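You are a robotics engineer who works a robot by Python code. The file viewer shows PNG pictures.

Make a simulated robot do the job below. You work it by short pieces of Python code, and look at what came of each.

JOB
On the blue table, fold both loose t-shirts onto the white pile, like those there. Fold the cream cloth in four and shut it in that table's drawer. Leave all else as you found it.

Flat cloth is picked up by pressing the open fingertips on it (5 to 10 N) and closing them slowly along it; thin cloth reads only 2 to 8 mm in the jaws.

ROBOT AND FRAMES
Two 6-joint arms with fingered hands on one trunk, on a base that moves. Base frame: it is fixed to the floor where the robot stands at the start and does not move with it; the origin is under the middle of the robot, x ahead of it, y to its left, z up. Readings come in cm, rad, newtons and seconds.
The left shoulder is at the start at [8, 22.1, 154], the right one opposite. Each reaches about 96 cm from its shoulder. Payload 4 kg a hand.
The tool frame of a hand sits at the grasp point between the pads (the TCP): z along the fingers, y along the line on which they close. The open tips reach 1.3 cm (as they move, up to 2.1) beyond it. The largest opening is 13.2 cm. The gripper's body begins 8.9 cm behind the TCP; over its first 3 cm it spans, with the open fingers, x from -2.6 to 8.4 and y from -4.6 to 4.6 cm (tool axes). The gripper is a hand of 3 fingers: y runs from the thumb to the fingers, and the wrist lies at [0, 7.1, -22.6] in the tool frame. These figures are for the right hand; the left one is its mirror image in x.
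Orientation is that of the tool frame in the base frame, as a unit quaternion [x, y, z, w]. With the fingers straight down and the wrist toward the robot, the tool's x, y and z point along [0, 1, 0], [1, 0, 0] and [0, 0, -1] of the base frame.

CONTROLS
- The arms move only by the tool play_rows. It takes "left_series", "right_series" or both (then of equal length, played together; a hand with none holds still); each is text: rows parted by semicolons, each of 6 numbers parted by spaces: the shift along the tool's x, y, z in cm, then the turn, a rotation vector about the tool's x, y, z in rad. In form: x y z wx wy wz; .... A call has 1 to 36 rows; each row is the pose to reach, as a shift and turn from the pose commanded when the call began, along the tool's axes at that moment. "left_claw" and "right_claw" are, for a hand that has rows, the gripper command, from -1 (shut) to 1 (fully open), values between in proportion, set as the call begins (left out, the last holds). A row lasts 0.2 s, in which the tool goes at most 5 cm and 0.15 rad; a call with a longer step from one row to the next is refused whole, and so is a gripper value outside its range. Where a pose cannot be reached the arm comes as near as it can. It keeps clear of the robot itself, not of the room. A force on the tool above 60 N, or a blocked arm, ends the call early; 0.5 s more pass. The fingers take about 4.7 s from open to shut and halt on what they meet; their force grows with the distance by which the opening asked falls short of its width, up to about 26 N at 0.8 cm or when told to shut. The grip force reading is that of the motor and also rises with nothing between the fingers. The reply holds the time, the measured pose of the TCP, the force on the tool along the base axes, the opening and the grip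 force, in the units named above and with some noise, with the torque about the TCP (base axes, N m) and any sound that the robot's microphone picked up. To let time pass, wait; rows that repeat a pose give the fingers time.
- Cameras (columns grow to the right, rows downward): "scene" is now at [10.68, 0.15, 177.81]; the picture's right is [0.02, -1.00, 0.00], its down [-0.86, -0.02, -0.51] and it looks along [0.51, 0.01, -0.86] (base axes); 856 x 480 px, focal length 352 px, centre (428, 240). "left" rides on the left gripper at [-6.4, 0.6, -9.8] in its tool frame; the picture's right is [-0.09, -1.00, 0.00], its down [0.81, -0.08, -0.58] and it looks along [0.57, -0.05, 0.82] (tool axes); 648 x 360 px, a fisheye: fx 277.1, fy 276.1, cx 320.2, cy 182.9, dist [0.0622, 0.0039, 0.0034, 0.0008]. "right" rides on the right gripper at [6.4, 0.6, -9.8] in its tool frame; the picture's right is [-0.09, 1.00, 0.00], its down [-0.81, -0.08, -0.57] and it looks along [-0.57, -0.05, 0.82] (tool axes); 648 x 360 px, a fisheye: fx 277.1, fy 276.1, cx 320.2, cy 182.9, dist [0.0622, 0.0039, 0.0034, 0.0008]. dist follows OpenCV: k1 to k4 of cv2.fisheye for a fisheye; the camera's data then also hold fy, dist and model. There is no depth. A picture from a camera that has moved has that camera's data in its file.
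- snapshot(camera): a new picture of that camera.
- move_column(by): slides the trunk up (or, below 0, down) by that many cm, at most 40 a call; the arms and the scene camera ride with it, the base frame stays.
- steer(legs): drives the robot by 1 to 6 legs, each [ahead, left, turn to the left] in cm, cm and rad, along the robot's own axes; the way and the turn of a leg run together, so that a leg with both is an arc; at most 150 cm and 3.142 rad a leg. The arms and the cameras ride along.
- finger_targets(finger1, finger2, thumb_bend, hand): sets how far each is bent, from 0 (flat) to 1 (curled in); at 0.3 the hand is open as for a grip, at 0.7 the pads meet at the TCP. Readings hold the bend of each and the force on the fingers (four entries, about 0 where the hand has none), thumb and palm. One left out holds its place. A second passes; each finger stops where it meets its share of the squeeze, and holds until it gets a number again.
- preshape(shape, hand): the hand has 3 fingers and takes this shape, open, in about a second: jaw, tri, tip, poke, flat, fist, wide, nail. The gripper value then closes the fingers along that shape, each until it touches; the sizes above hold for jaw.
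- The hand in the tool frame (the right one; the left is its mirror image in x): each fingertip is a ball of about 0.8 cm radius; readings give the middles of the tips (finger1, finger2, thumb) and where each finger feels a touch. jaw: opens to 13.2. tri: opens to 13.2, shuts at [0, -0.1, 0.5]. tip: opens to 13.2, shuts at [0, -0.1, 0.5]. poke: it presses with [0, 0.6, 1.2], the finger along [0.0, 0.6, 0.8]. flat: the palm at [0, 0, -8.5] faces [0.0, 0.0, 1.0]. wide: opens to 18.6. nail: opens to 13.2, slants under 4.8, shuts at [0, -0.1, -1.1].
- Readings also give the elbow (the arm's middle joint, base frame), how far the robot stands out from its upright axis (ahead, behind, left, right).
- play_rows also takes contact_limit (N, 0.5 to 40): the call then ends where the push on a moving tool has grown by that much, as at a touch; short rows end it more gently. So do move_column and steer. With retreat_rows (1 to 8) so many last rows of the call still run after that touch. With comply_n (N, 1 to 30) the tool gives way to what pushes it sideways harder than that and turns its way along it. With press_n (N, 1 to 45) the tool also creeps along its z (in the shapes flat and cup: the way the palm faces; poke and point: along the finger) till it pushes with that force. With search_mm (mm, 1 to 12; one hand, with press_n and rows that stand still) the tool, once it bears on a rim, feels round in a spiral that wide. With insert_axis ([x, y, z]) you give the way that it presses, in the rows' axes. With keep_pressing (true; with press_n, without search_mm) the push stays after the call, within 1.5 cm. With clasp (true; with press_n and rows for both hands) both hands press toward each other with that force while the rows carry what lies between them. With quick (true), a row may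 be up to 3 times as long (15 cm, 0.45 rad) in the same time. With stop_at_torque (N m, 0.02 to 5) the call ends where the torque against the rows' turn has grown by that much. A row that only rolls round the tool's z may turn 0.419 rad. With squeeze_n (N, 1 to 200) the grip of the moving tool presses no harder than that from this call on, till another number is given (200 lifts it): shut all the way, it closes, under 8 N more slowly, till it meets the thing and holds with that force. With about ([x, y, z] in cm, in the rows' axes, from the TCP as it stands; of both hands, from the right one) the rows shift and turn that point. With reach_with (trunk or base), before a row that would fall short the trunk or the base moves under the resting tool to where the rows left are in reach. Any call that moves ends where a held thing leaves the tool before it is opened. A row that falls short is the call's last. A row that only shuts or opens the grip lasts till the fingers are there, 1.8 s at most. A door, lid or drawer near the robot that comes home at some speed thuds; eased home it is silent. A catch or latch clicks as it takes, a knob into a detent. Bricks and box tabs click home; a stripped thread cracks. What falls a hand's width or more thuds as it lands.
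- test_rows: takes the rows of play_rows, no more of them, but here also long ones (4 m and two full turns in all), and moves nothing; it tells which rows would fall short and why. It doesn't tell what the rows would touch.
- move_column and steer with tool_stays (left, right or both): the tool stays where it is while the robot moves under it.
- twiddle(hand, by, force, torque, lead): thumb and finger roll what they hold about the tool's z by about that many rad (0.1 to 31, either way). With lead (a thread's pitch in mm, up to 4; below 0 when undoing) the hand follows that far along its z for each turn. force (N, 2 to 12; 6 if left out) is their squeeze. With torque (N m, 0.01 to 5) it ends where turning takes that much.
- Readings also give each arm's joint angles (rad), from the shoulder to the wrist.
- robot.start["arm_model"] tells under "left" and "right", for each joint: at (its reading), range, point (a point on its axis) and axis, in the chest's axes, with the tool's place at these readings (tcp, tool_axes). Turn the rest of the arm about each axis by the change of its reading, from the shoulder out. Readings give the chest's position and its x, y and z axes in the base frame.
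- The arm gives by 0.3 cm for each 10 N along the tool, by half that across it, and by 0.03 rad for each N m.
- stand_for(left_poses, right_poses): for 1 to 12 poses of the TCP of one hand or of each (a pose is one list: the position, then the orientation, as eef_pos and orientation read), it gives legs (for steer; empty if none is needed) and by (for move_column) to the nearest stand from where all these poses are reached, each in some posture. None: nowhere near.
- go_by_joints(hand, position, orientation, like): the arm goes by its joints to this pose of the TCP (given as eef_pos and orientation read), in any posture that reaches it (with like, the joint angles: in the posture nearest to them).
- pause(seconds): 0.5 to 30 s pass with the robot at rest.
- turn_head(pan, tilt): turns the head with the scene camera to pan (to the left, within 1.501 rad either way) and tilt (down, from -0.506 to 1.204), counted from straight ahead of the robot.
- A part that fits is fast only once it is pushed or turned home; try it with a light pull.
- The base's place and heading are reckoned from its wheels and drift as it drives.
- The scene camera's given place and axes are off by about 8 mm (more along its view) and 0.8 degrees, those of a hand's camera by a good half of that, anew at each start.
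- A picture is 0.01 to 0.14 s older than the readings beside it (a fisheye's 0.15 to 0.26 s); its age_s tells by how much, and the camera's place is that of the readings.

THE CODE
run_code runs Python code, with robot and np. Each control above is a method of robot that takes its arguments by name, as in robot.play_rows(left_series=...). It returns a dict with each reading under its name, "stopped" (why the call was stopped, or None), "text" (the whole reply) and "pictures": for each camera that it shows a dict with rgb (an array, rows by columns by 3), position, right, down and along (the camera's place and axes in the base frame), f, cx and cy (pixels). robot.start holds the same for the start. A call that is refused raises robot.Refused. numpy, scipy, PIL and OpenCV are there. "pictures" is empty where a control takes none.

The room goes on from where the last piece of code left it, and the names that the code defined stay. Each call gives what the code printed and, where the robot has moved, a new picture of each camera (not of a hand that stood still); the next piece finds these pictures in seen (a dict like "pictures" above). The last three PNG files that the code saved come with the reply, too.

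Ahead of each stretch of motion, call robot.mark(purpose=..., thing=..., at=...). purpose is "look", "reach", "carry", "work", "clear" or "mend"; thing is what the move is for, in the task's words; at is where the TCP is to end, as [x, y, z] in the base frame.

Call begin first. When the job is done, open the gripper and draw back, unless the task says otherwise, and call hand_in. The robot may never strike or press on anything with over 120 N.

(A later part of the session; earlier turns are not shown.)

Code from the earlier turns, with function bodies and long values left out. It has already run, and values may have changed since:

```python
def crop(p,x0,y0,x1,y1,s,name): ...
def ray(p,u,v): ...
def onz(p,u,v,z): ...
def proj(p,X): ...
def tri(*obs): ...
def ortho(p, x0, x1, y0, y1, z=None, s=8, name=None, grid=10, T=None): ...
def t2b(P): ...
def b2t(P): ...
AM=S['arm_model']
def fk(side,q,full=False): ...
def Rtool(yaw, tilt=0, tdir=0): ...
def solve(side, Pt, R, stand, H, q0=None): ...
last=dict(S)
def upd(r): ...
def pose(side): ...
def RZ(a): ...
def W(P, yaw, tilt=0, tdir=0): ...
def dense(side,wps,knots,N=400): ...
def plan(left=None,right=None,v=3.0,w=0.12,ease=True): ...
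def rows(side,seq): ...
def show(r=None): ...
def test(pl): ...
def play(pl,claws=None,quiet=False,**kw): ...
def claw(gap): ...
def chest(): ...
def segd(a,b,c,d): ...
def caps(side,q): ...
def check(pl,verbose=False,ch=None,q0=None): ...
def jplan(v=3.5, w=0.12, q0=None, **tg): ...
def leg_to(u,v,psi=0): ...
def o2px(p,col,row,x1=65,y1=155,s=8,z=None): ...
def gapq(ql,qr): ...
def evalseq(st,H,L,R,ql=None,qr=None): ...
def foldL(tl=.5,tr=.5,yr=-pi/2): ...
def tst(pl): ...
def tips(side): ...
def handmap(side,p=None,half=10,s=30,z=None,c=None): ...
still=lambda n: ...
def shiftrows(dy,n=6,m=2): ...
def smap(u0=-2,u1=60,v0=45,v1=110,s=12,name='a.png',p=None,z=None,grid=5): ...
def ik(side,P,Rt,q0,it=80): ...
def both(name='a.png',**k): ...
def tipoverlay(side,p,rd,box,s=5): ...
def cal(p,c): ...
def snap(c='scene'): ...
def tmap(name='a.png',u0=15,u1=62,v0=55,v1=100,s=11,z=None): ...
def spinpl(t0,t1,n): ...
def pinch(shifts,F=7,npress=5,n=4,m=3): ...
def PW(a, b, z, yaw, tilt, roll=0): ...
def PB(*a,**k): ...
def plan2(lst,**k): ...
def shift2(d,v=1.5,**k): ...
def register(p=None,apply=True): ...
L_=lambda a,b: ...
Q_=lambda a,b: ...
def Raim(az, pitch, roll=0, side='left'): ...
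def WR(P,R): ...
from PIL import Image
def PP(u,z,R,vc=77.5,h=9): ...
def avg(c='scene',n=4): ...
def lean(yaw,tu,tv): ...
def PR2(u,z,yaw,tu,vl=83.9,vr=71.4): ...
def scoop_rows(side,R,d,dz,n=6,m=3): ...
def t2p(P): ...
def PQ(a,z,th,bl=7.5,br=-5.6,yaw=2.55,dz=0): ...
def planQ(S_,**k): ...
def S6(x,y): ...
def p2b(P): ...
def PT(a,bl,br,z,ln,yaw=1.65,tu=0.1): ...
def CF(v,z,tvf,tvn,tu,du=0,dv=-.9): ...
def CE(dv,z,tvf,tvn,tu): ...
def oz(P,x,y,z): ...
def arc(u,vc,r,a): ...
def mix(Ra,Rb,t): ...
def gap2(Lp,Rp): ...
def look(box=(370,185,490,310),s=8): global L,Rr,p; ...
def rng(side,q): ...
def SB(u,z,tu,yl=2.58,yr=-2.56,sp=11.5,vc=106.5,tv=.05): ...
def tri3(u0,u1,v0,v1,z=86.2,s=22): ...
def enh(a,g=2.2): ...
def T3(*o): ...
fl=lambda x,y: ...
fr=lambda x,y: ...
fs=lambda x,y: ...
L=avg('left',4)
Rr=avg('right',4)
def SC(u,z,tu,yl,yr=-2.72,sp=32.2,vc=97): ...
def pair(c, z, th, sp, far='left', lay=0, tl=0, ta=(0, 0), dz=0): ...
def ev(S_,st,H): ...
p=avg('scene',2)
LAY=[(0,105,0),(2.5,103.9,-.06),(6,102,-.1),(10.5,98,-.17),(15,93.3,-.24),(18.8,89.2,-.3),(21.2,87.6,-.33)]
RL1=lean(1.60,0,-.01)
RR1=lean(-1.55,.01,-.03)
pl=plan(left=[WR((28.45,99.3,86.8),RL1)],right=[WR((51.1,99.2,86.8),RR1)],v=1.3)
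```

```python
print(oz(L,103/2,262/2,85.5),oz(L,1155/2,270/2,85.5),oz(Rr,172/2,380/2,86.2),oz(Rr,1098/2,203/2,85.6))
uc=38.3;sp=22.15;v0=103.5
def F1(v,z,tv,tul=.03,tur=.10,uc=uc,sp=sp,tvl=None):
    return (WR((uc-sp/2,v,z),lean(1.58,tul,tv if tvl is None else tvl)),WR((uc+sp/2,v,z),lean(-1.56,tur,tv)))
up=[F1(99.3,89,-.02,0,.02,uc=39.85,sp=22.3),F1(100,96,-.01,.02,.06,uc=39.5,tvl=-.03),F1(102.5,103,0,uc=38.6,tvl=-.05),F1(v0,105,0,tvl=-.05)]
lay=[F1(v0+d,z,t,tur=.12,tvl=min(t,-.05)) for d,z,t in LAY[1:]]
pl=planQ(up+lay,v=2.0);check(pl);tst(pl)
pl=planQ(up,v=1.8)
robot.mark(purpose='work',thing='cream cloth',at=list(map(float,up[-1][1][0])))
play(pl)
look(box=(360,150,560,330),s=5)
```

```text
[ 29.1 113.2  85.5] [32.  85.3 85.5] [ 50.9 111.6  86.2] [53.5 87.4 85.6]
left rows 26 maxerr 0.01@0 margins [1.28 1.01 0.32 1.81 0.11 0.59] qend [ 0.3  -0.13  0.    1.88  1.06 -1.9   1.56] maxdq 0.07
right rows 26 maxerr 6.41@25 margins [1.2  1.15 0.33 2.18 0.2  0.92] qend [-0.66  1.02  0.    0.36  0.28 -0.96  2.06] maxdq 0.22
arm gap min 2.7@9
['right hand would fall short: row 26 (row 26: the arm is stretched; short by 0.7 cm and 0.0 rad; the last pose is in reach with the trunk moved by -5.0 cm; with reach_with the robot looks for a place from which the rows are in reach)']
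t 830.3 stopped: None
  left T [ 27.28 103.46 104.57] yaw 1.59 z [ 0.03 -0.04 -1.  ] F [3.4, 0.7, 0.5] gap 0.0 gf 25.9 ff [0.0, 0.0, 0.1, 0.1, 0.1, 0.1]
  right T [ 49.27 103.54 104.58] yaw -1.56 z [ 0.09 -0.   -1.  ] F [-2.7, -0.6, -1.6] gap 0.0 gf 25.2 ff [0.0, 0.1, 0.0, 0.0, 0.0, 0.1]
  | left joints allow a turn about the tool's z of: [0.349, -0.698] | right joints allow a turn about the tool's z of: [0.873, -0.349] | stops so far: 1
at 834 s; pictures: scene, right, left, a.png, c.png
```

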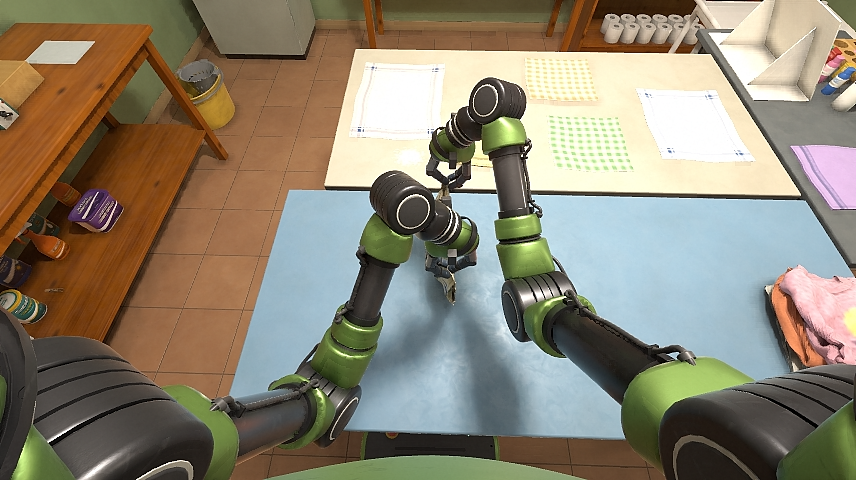

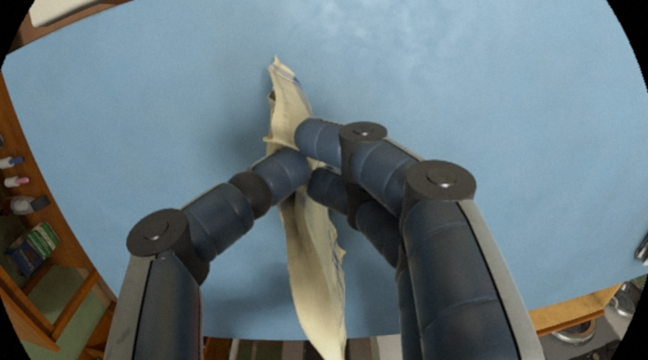

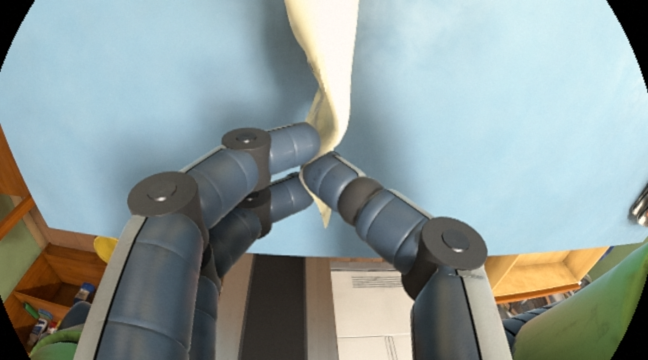

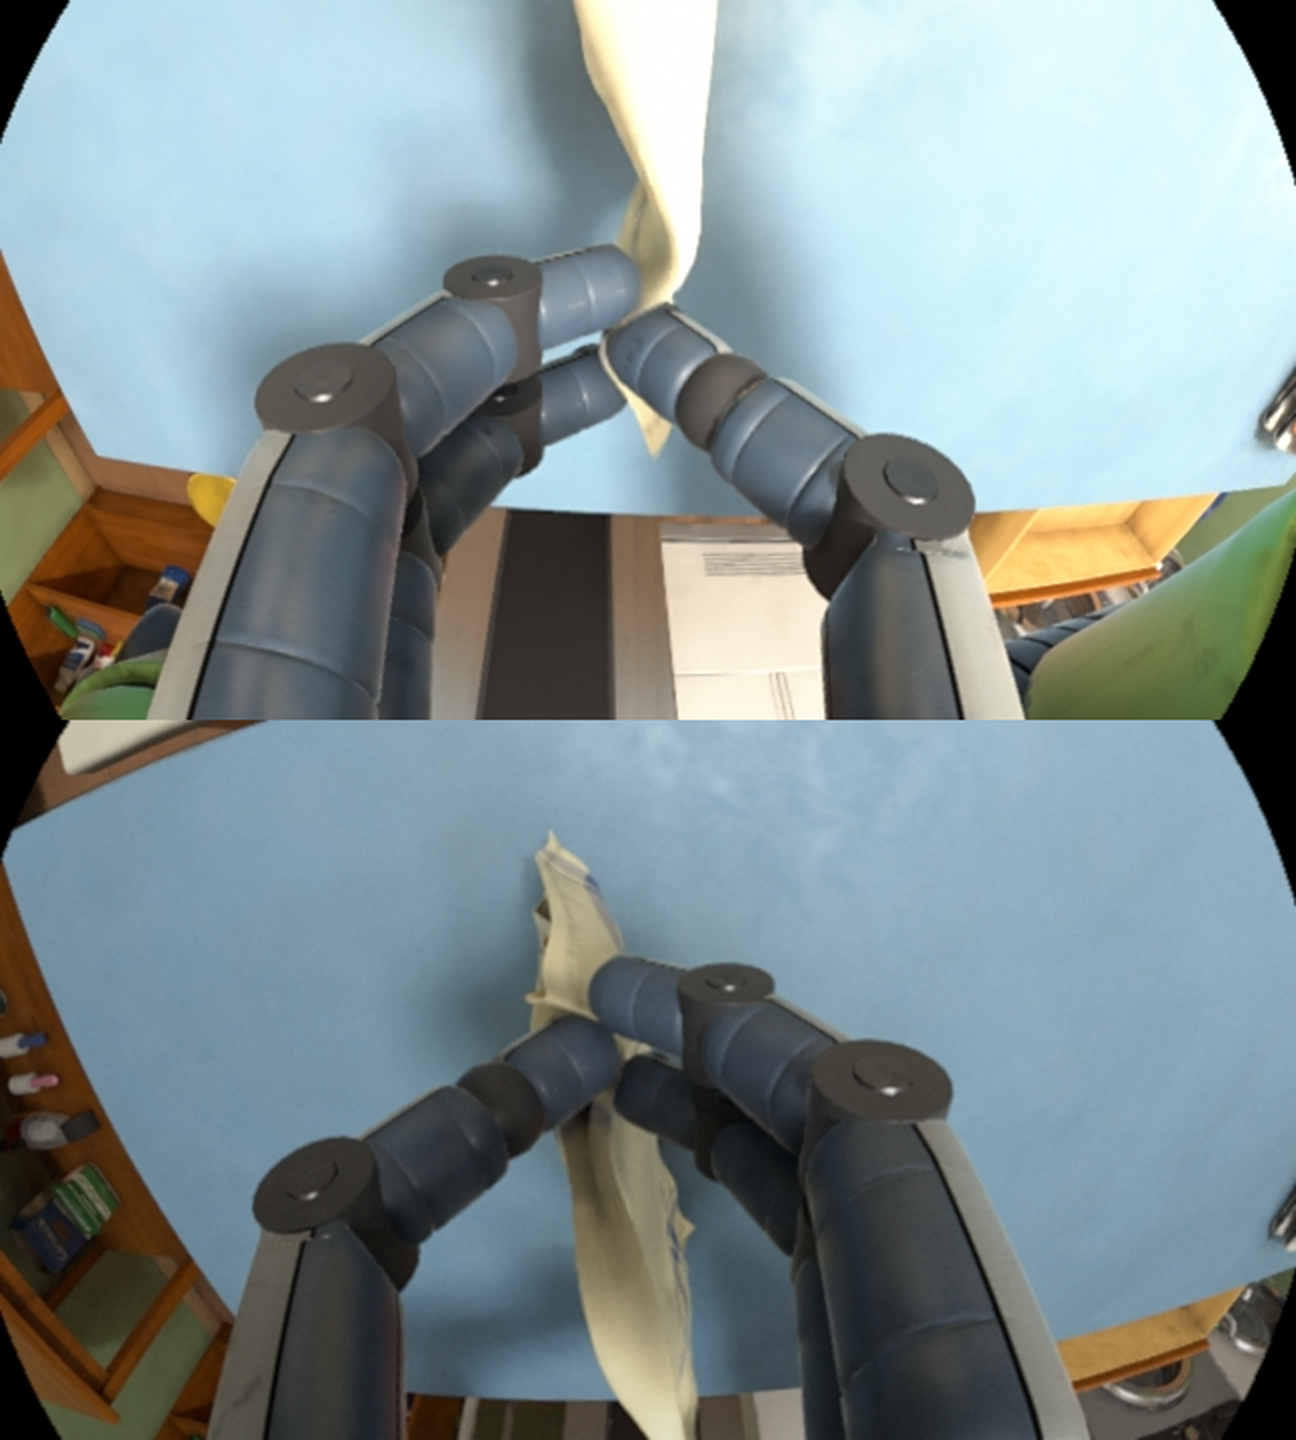

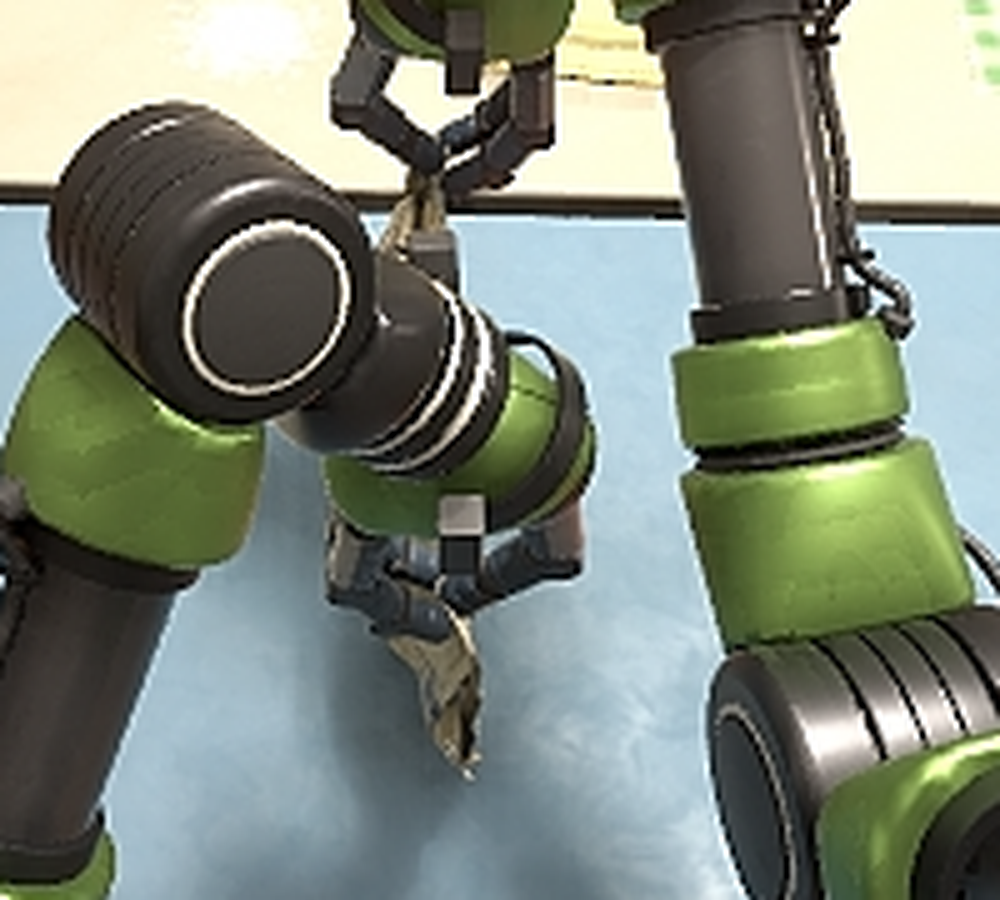

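```python
v0=103.0
lay=[F1(v0+d,z,t,tur=.10+.06*d/21,tul=.03,tvl=min(t,-.05),uc=max(36.6,38.3-d*.3),sp=21.85) for d,z,t in LAY[1:]]
pl=planQ(lay,v=1.6);check(pl)
if tst(pl):
    robot.mark(purpose='work',thing='cream cloth',at=list(map(float,lay[-1][1][0])))
    play(pl)
    look(box=(330,170,530,330),s=6); tri3(18,56,96,132,z=85.8,s=14)
```

```text
left rows 20 maxerr 0.02@0 margins [1.38 0.96 0.28 1.81 0.11 0.6 ] qend [ 0.3  -0.17  0.    1.92  1.06 -1.9   1.55] maxdq 0.05
right rows 20 maxerr 0.01@0 margins [1.18 1.36 0.61 2.21 0.2  0.87] qend [-0.69  0.81  0.    0.64  0.22 -1.12  2.13] maxdq 0.11
arm gap min 2.7@0
['every row is in reach']
t 841.1 stopped: None
  left T [ 25.69 124.32  87.69] yaw 1.57 z [ 0.03 -0.32 -0.95] F [3.1, 0.8, 1.3] gap 0.0 gf 26.3 ff [0.0, 0.0, 0.0, 0.0, 0.0, 0.1]
  right T [ 47.68 124.32  87.61] yaw -1.59 z [ 0.16 -0.32 -0.93] F [-2.7, -1.7, 1.2] gap 0.0 gf 26.4 ff [0.0, 0.0, 0.0, 0.1, 0.0, 0.0]
  | left joints allow a turn about the tool's z of: [0.175, -1.396] | right joints allow a turn about the tool's z of: [0.698, -0.175] | stops so far: 1
at 841 s; pictures: scene, right, left, a.png, c.png, b.png
```

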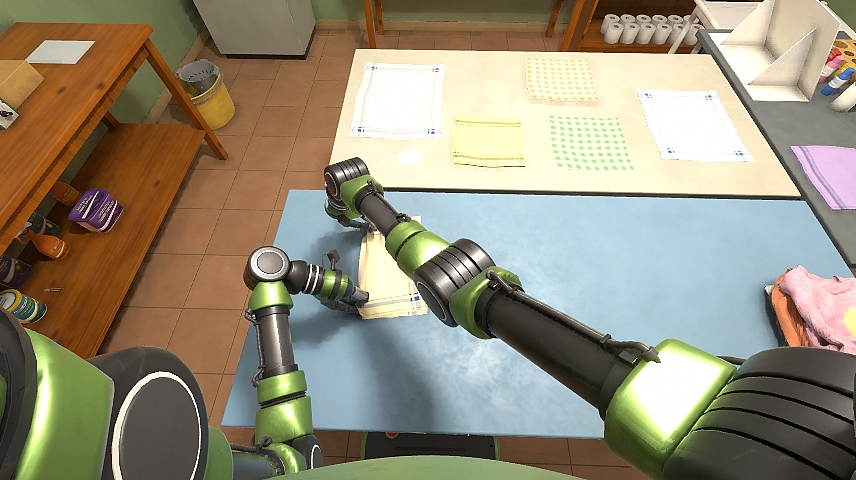

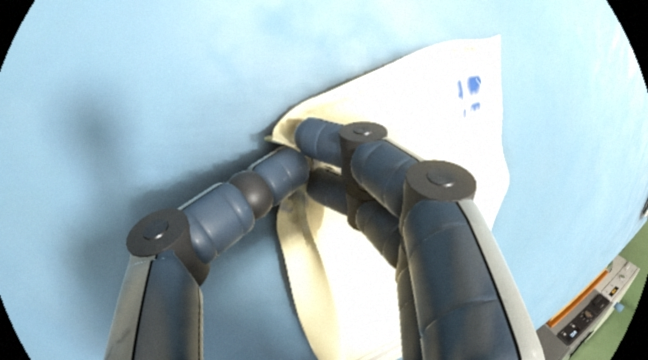

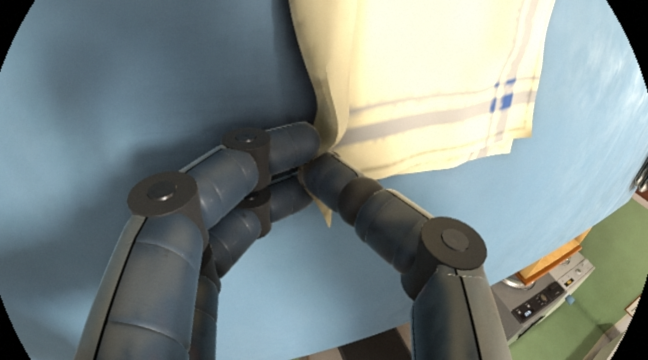

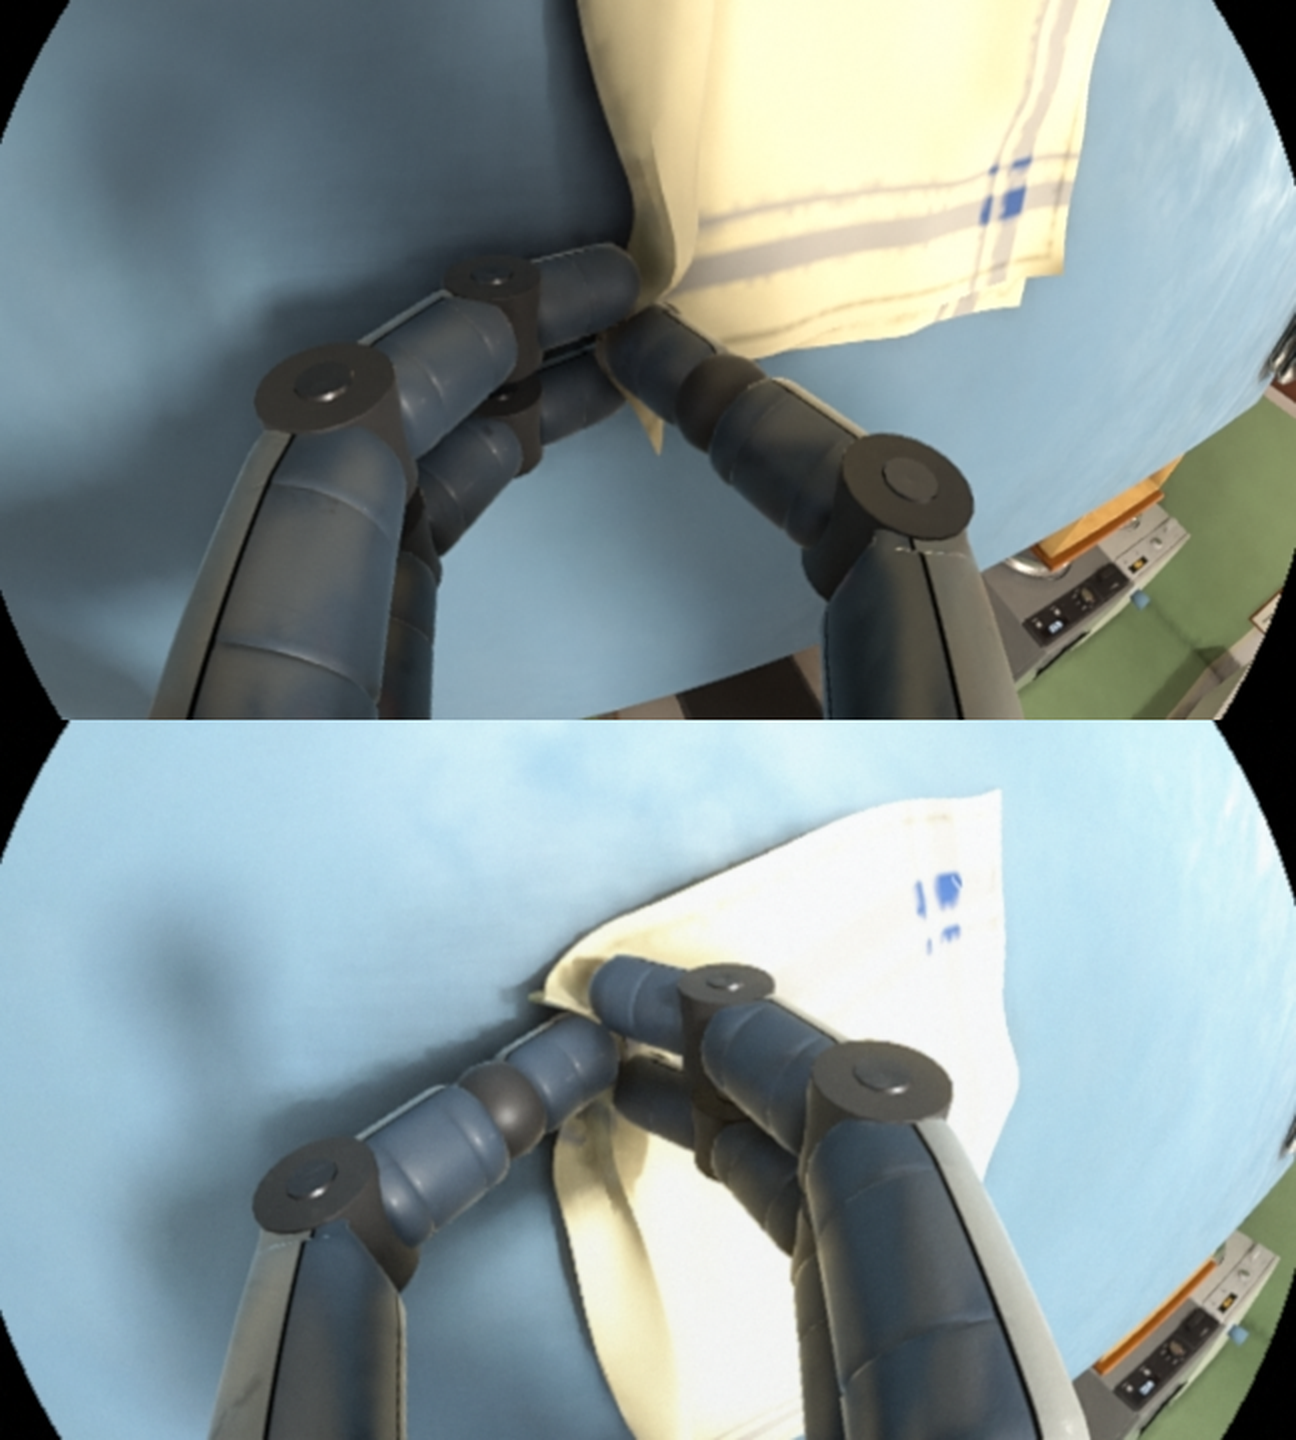

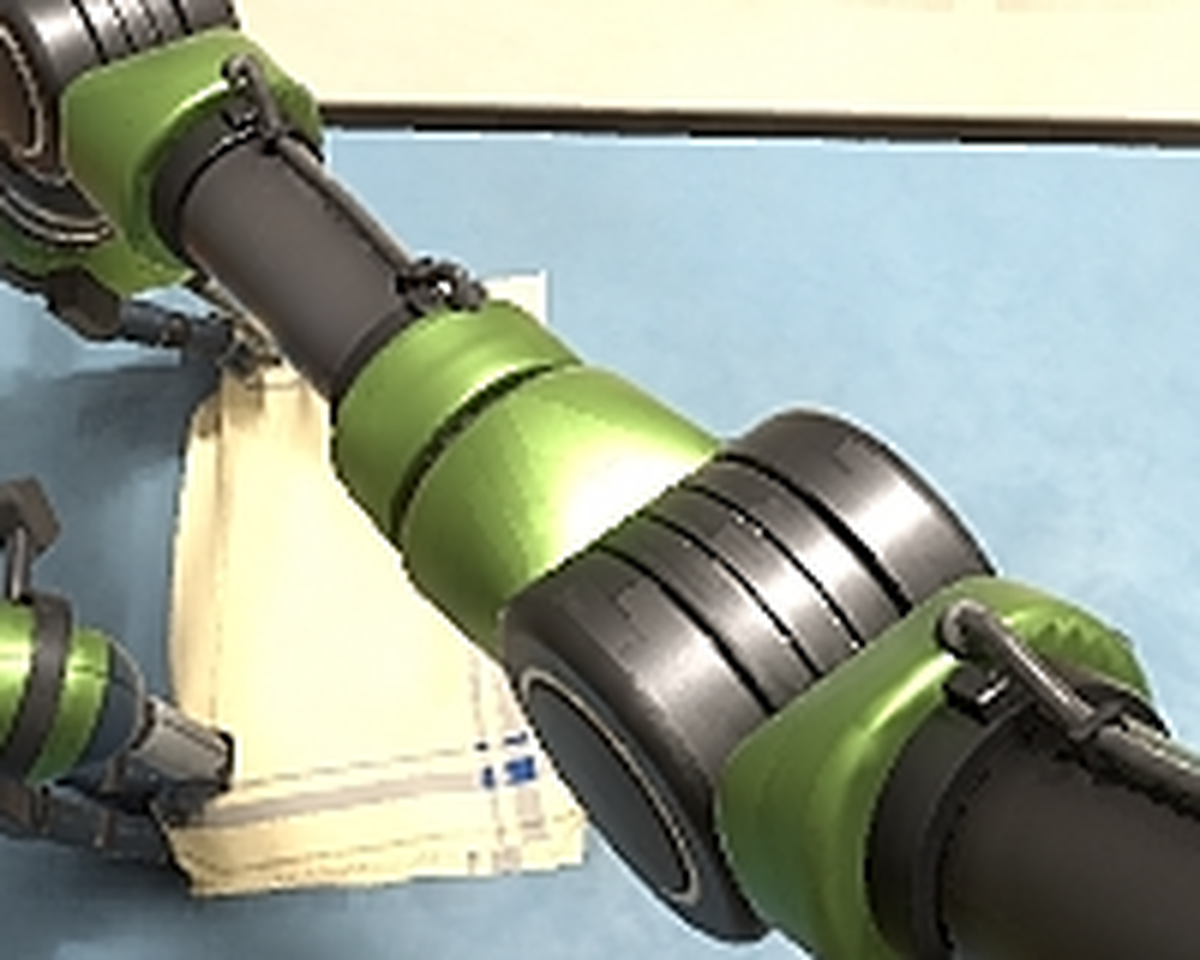

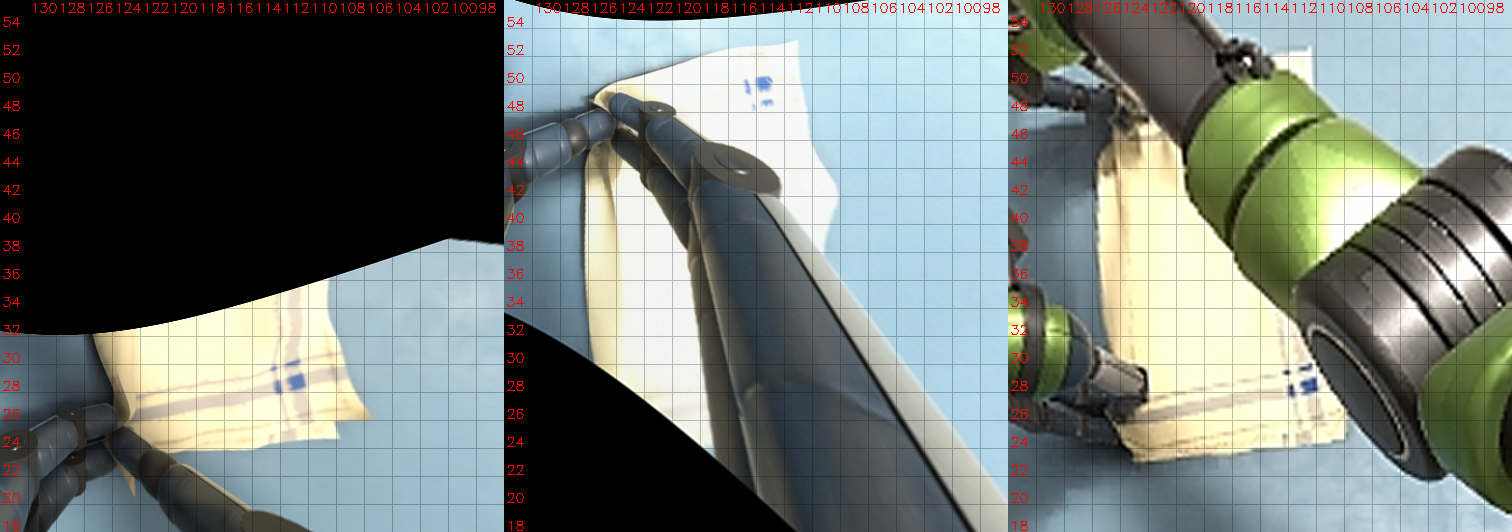

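```python
robot.mark(purpose='clear',thing='cream cloth',at=list(map(float,t2b(np.array([44,112,100])))))
S_=[F1(124.8,88.7,-.31,tur=.15,uc=36.6,sp=21.85)]
pl=planQ(S_,v=.25,ease=False)
play(pl,claws=dict(left=claw(3.2),right=claw(3.2)),quiet=True)
pl=plan(left=[WR((25.7,125,93),lean(1.6,.03,-.25)),WR((22,130,98),lean(1.9,.05,-.15))],right=[WR((47.4,124.5,93),lean(-1.56,.13,-.22)),WR((43,104,100),lean(-1.6,.05,0))],v=3)
check(pl)
play(pl)
look(box=(330,190,480,340),s=7); tri3(18,56,96,132,z=85.8,s=14)
```

```text
left rows 12 maxerr 0.01@5 margins [1.44 0.92 0.21 1.82 0.01 1.05] qend [ 0.43 -0.23  0.    2.35  0.97 -2.    1.95] maxdq 0.09
right rows 12 maxerr 0.01@11 margins [1.2  1.38 0.73 2.19 0.23 0.84] qend [-0.25  0.36  0.    1.74  0.67 -1.77  2.09] maxdq 0.15
arm gap min 7.1@0
t 846.9 stopped: None
  left T [ 22.01 129.94  98.02] yaw 1.90 z [ 0.05 -0.15 -0.99] F [0.6, 0.2, 0.6] gap 3.23 gf 0.1 ff [0.1, 0.1, 0.0, 0.1, 0.1, 0.0]
  right T [ 42.81 103.93  99.95] yaw -1.60 z [ 0.06  0.   -1.  ] F [-0.5, 0.4, -1.1] gap 3.39 gf 0.1 ff [0.0, 0.0, 0.0, 0.0, 0.0, 0.0]
  | left joints allow a turn about the tool's z of: [0.0, -0.698] | right joints allow a turn about the tool's z of: [0.873, -0.349] | stops so far: 1
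at 847 s; pictures: scene, right, left, a.png, c.png, b.png
```

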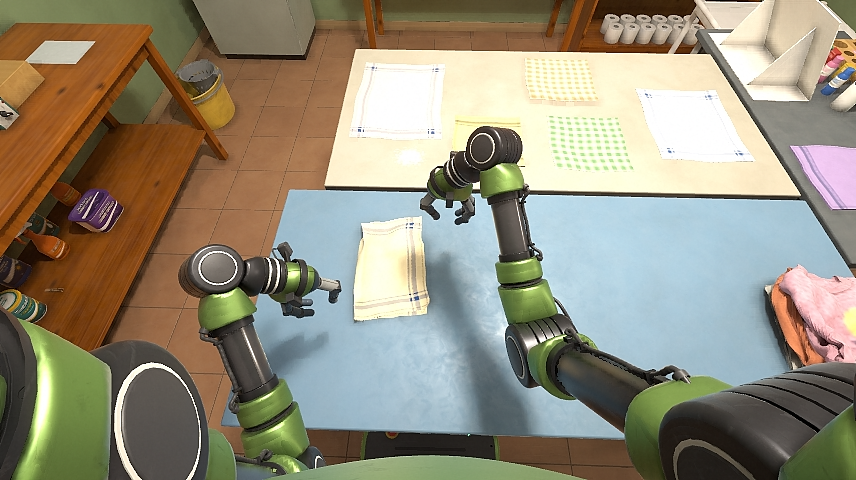

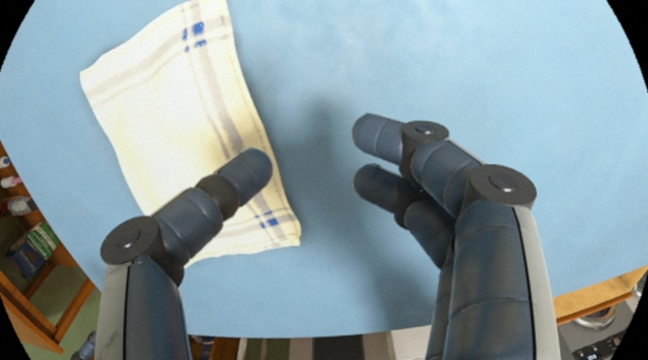

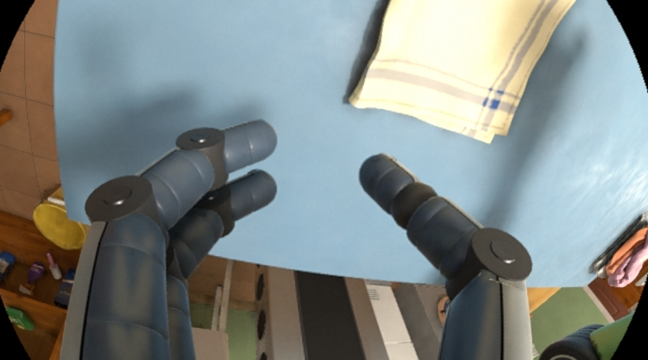

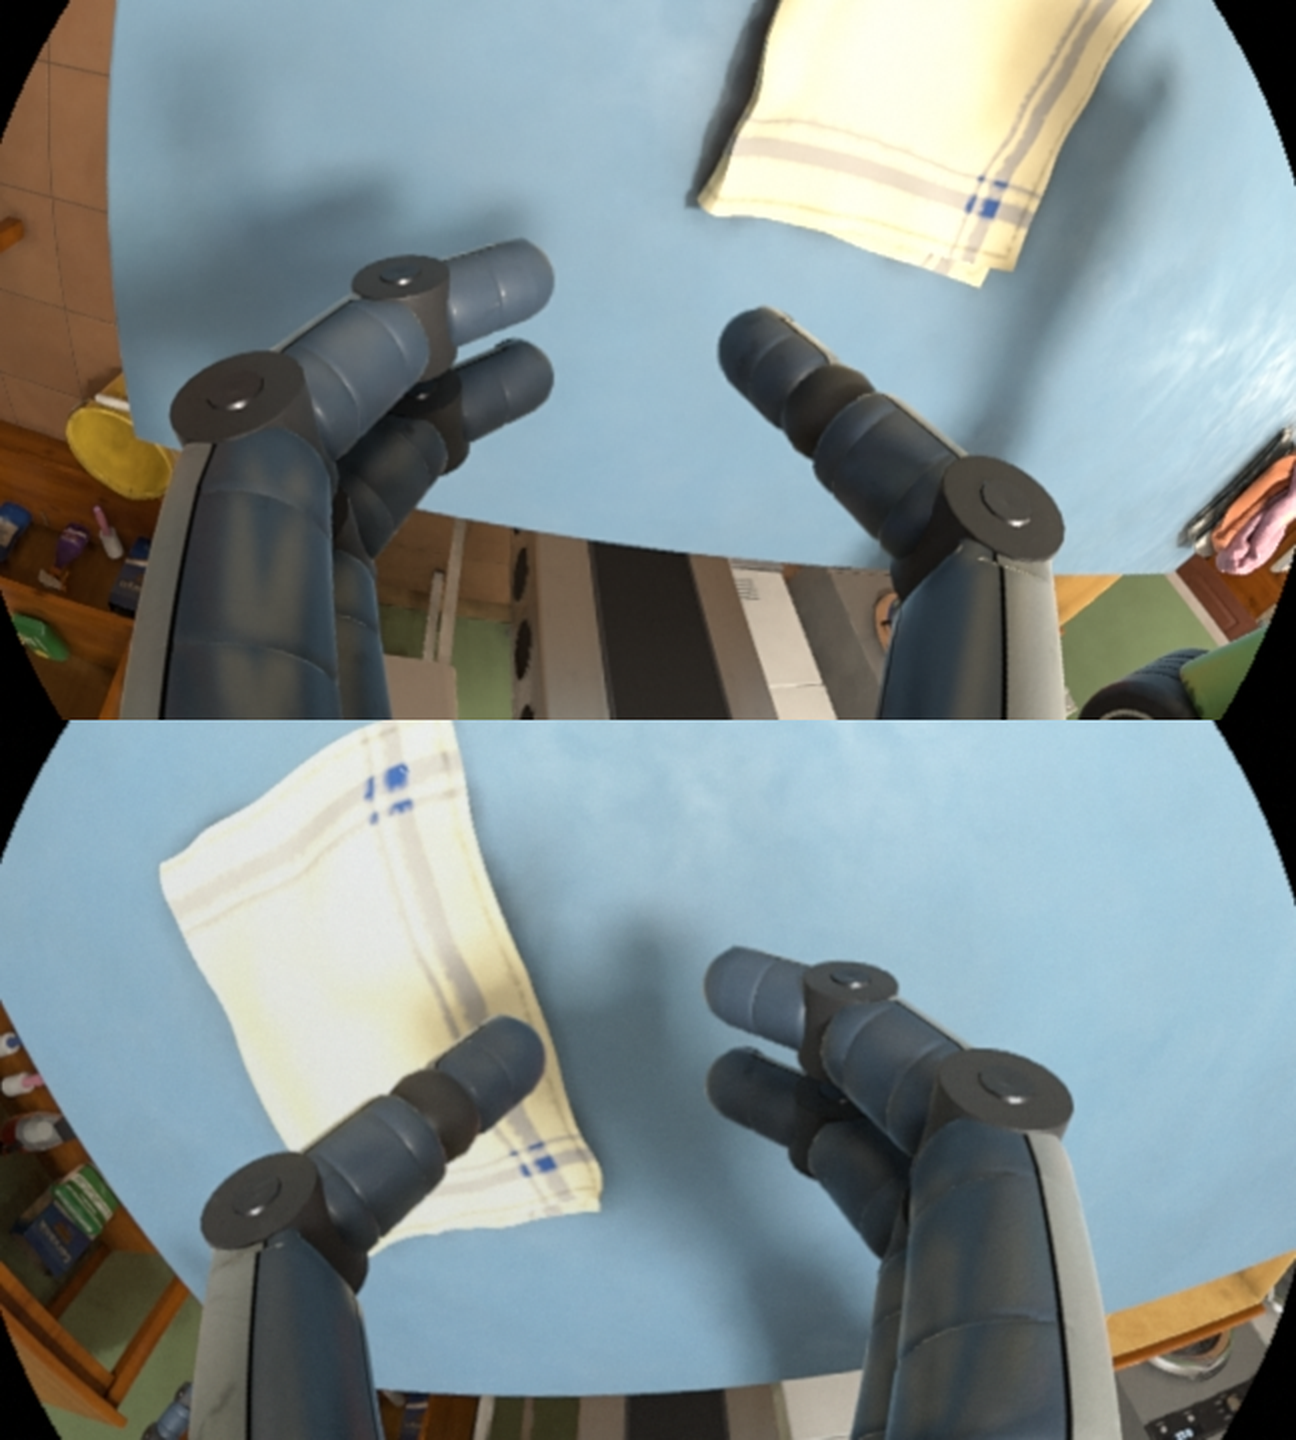

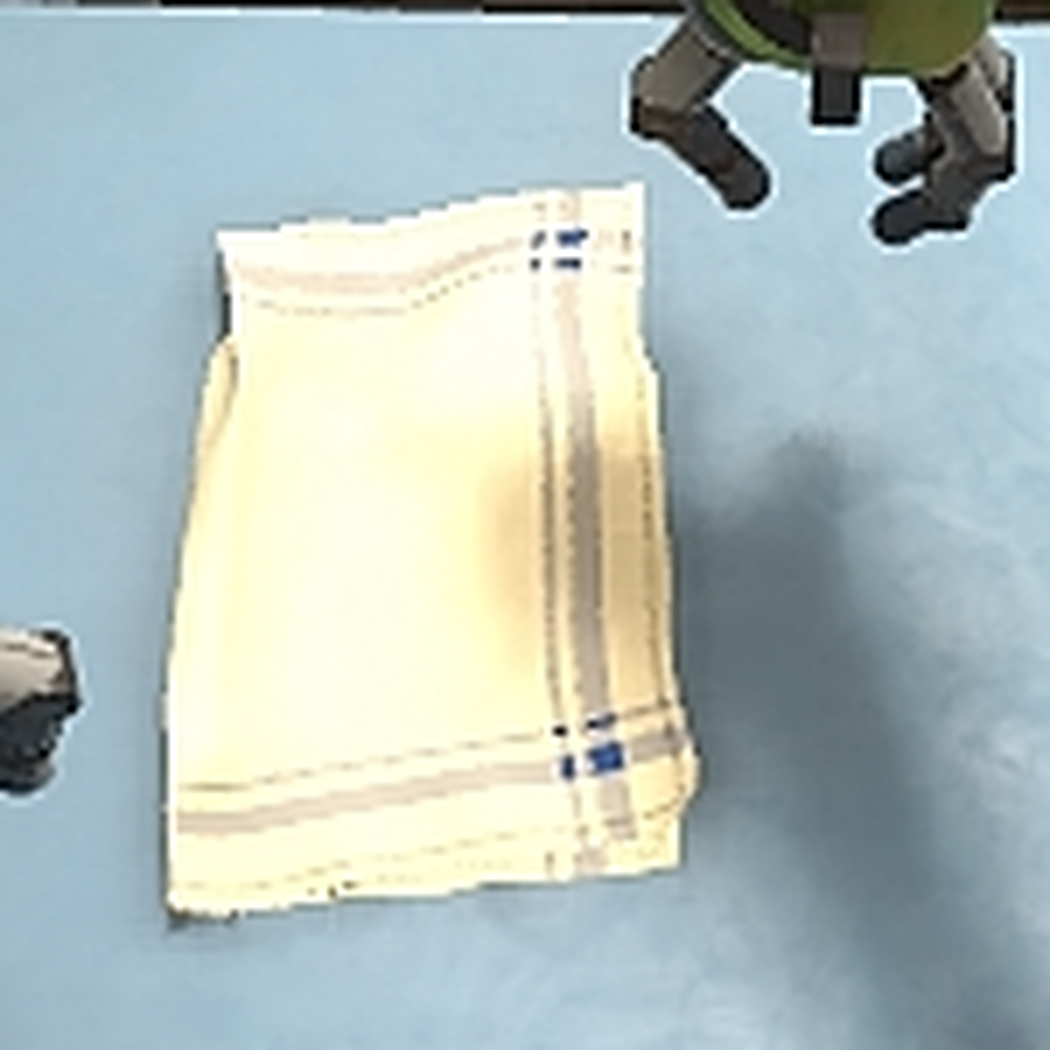

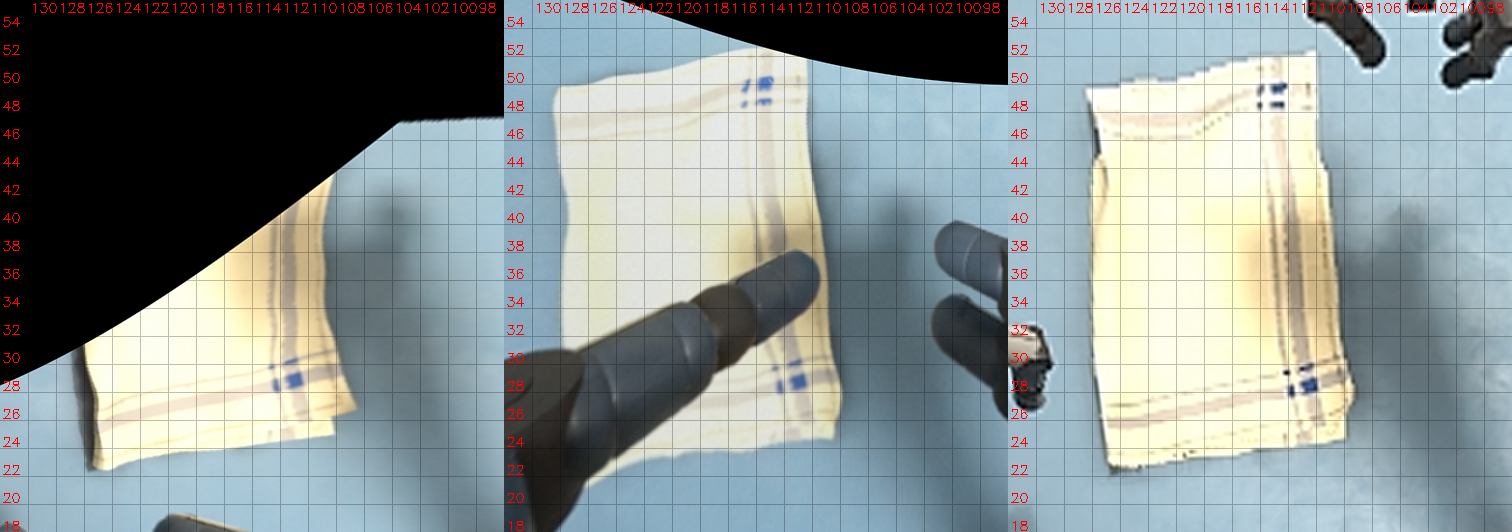

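```python
sc=lambda x,y:(330+x/7-.5,190+y/7-.5)
print('far-left',T3((Rr,162/2,148/2),(p,*sc(218,234))))
print('near-left',T3((L,700/2,203/2),(p,*sc(168,900))))
print('sq near',T3((L,988/2,207/2),(Rr,544/2,443/2),(p,*sc(606,757))))
print('sq far',T3((Rr,397/2,56/2),(p,*sc(572,238))))
a=Image.fromarray(enh(L['rgb'],2.5)[0:160,320:600].astype(np.uint8)).resize((1120,640),Image.LANCZOS)
b=Image.fromarray(enh(Rr['rgb'],4)[0:280,60:340].astype(np.uint8)).resize((1120,1120),Image.LANCZOS)
im=Image.new('RGB',(1120,1760));im.paste(a,(0,0));im.paste(b,(0,640));im.save('a.png')
s_=(-13,106.5,0)
for yaw in(-1.57,-2.0,-2.5,-3.0,3.14,2.7):
    o=[]
    for P_ in((-19,47,92),(-19,47,79.5),(-30,47,79.5)):
        q,e=solve('right',P_,lean(yaw,0,-.15),s_,142);o.append((round(e,1),float(rng('right',q).min())))
    print(yaw,o,q)
print(AM['right']['range'])
```

```text
far-left ([49.2, 126.3, 86.9], [0.37, 0.37])
near-left ([22.9, 125.0, 85.9], [0.26, 0.26])
sq near ([28.7, 110.8, 85.6], [0.15, 0.27, 0.33])
sq far ([49.9, 112.9, 85.9], [0.32, 0.32])
-1.57 [(np.float64(17.3), 0.0), (np.float64(4.0), 0.0), (np.float64(12.1), 0.0)] [ 1.87  0.23  0.    1.35 -0.31 -2.01 -0.62]
-2.0 [(np.float64(20.3), 0.0), (np.float64(6.5), 0.0), (np.float64(15.7), 0.0)] [ 1.87  0.24  0.    1.34 -0.03 -2.01 -0.21]
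-2.5 [(np.float64(15.3), 0.0), (np.float64(7.9), 0.0), (np.float64(18.8), 0.0)] [ 1.87  0.2   0.    1.38  0.3  -2.01  0.29]
-3.0 [(np.float64(11.5), 0.0), (np.float64(10.7), 0.0), (np.float64(21.8), 0.0)] [ 1.87  0.13  0.    1.45  0.55 -2.01  0.73]
3.14 [(np.float64(11.5), 0.0), (np.float64(11.4), 0.0), (np.float64(22.7), 0.0)] [ 1.87  0.11  0.    1.48  0.61 -1.97  0.85]
2.7 [(np.float64(12.7), 0.0), (np.float64(12.7), 0.0), (np.float64(25.0), 0.0)] [ 1.87  0.02  0.    1.57  0.75 -1.78  1.19]
[[-1.8675, 1.8675], [-1.15192, 2.16421], [0.0, 0.0], [0.03491, 2.56563], [-2.86234, 2.86234], [-2.00713, 2.00713], [-3.00197, 3.00197]]
at 847 s; pictures: a.png
```

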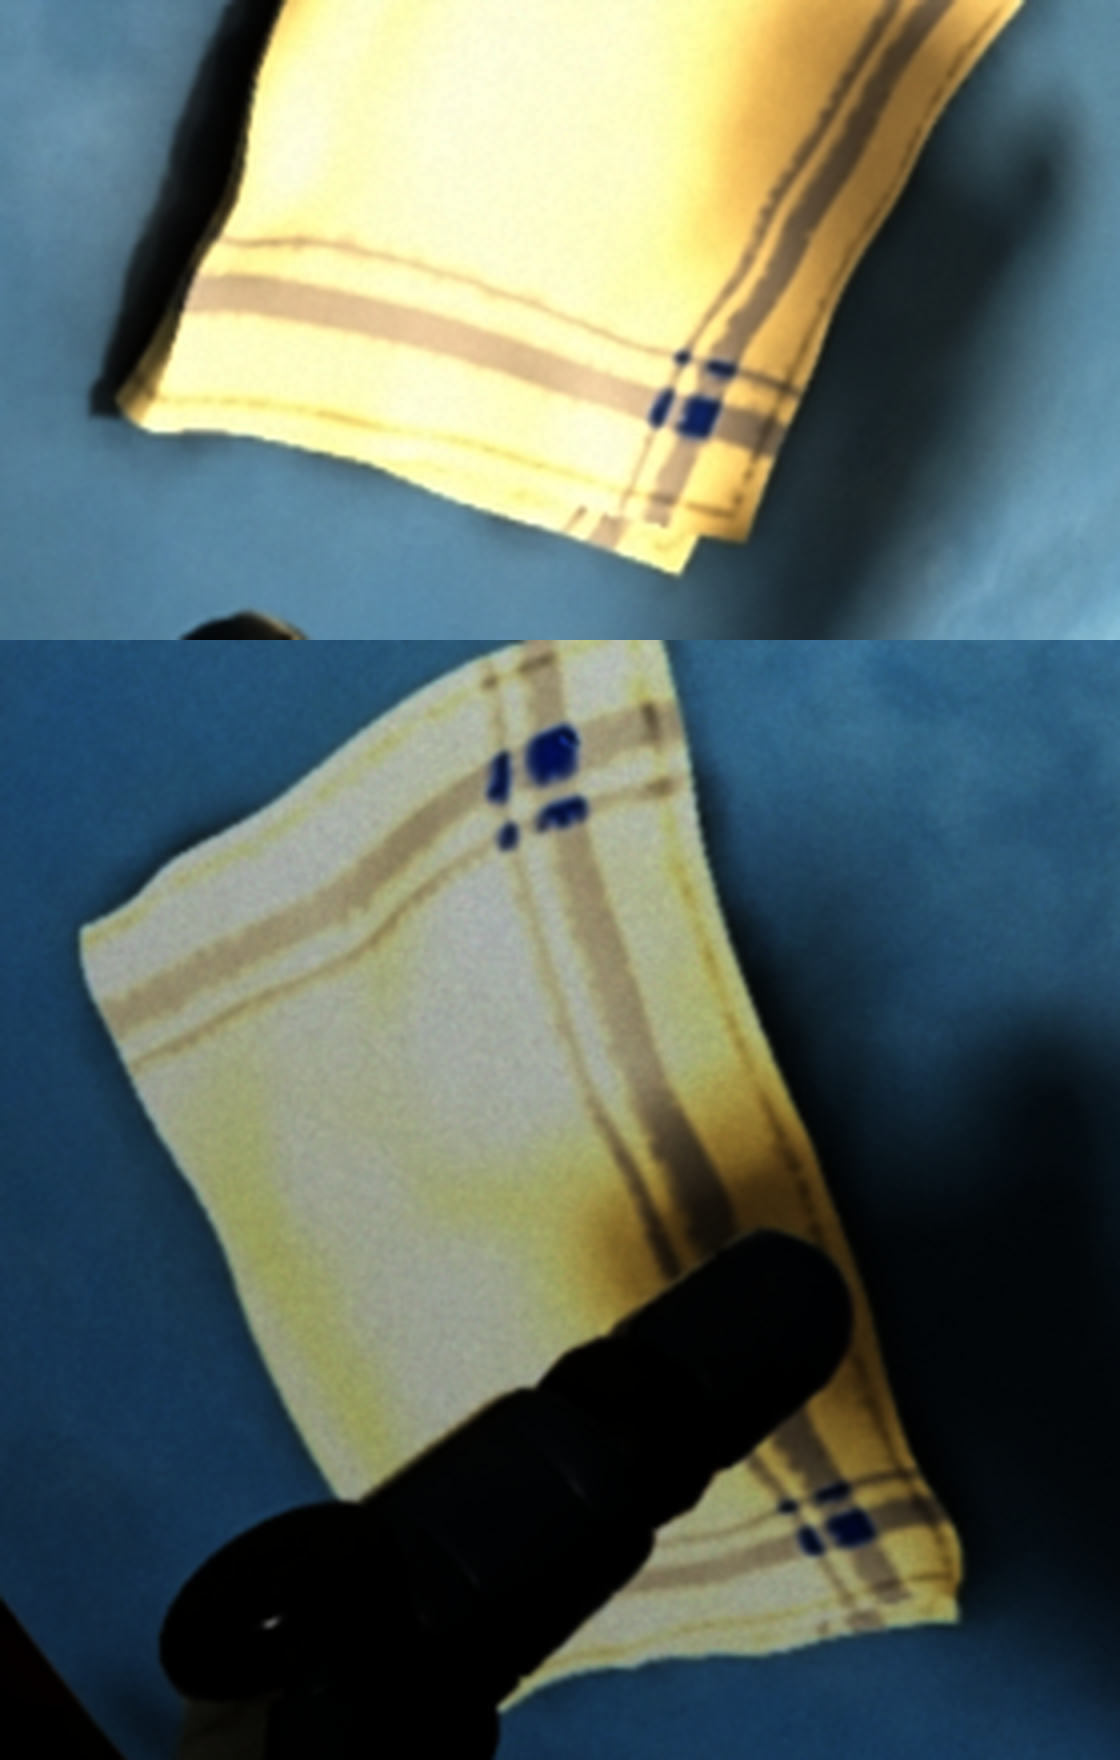

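```python
print({k:last[k] for k in last if 'head' in k or 'elbow' in k})
robot.mark(purpose='look',thing='floor beside the blue table',at=list(map(float,pose('left')[0])))
r=upd(robot.turn_head(pan=1.5,tilt=0.75))
pL=avg('scene',2)
Image.fromarray(pL['rgb']).resize((1712,960),Image.LANCZOS).save('a.png')
ortho(pL,-130,110,120,300,z=0,s=4,T=t2b,grid=20,name='b.png');
```

```text
{'left_elbow': [42.7, 89.1, 104.6], 'right_elbow': [68.8, 54.8, 108.0], 'robot x, y, heading': [42.54, 68.76, 0.153], 'head pan, tilt': [0.019, 1.037]}
at 849 s; pictures: scene, a.png, b.png
```

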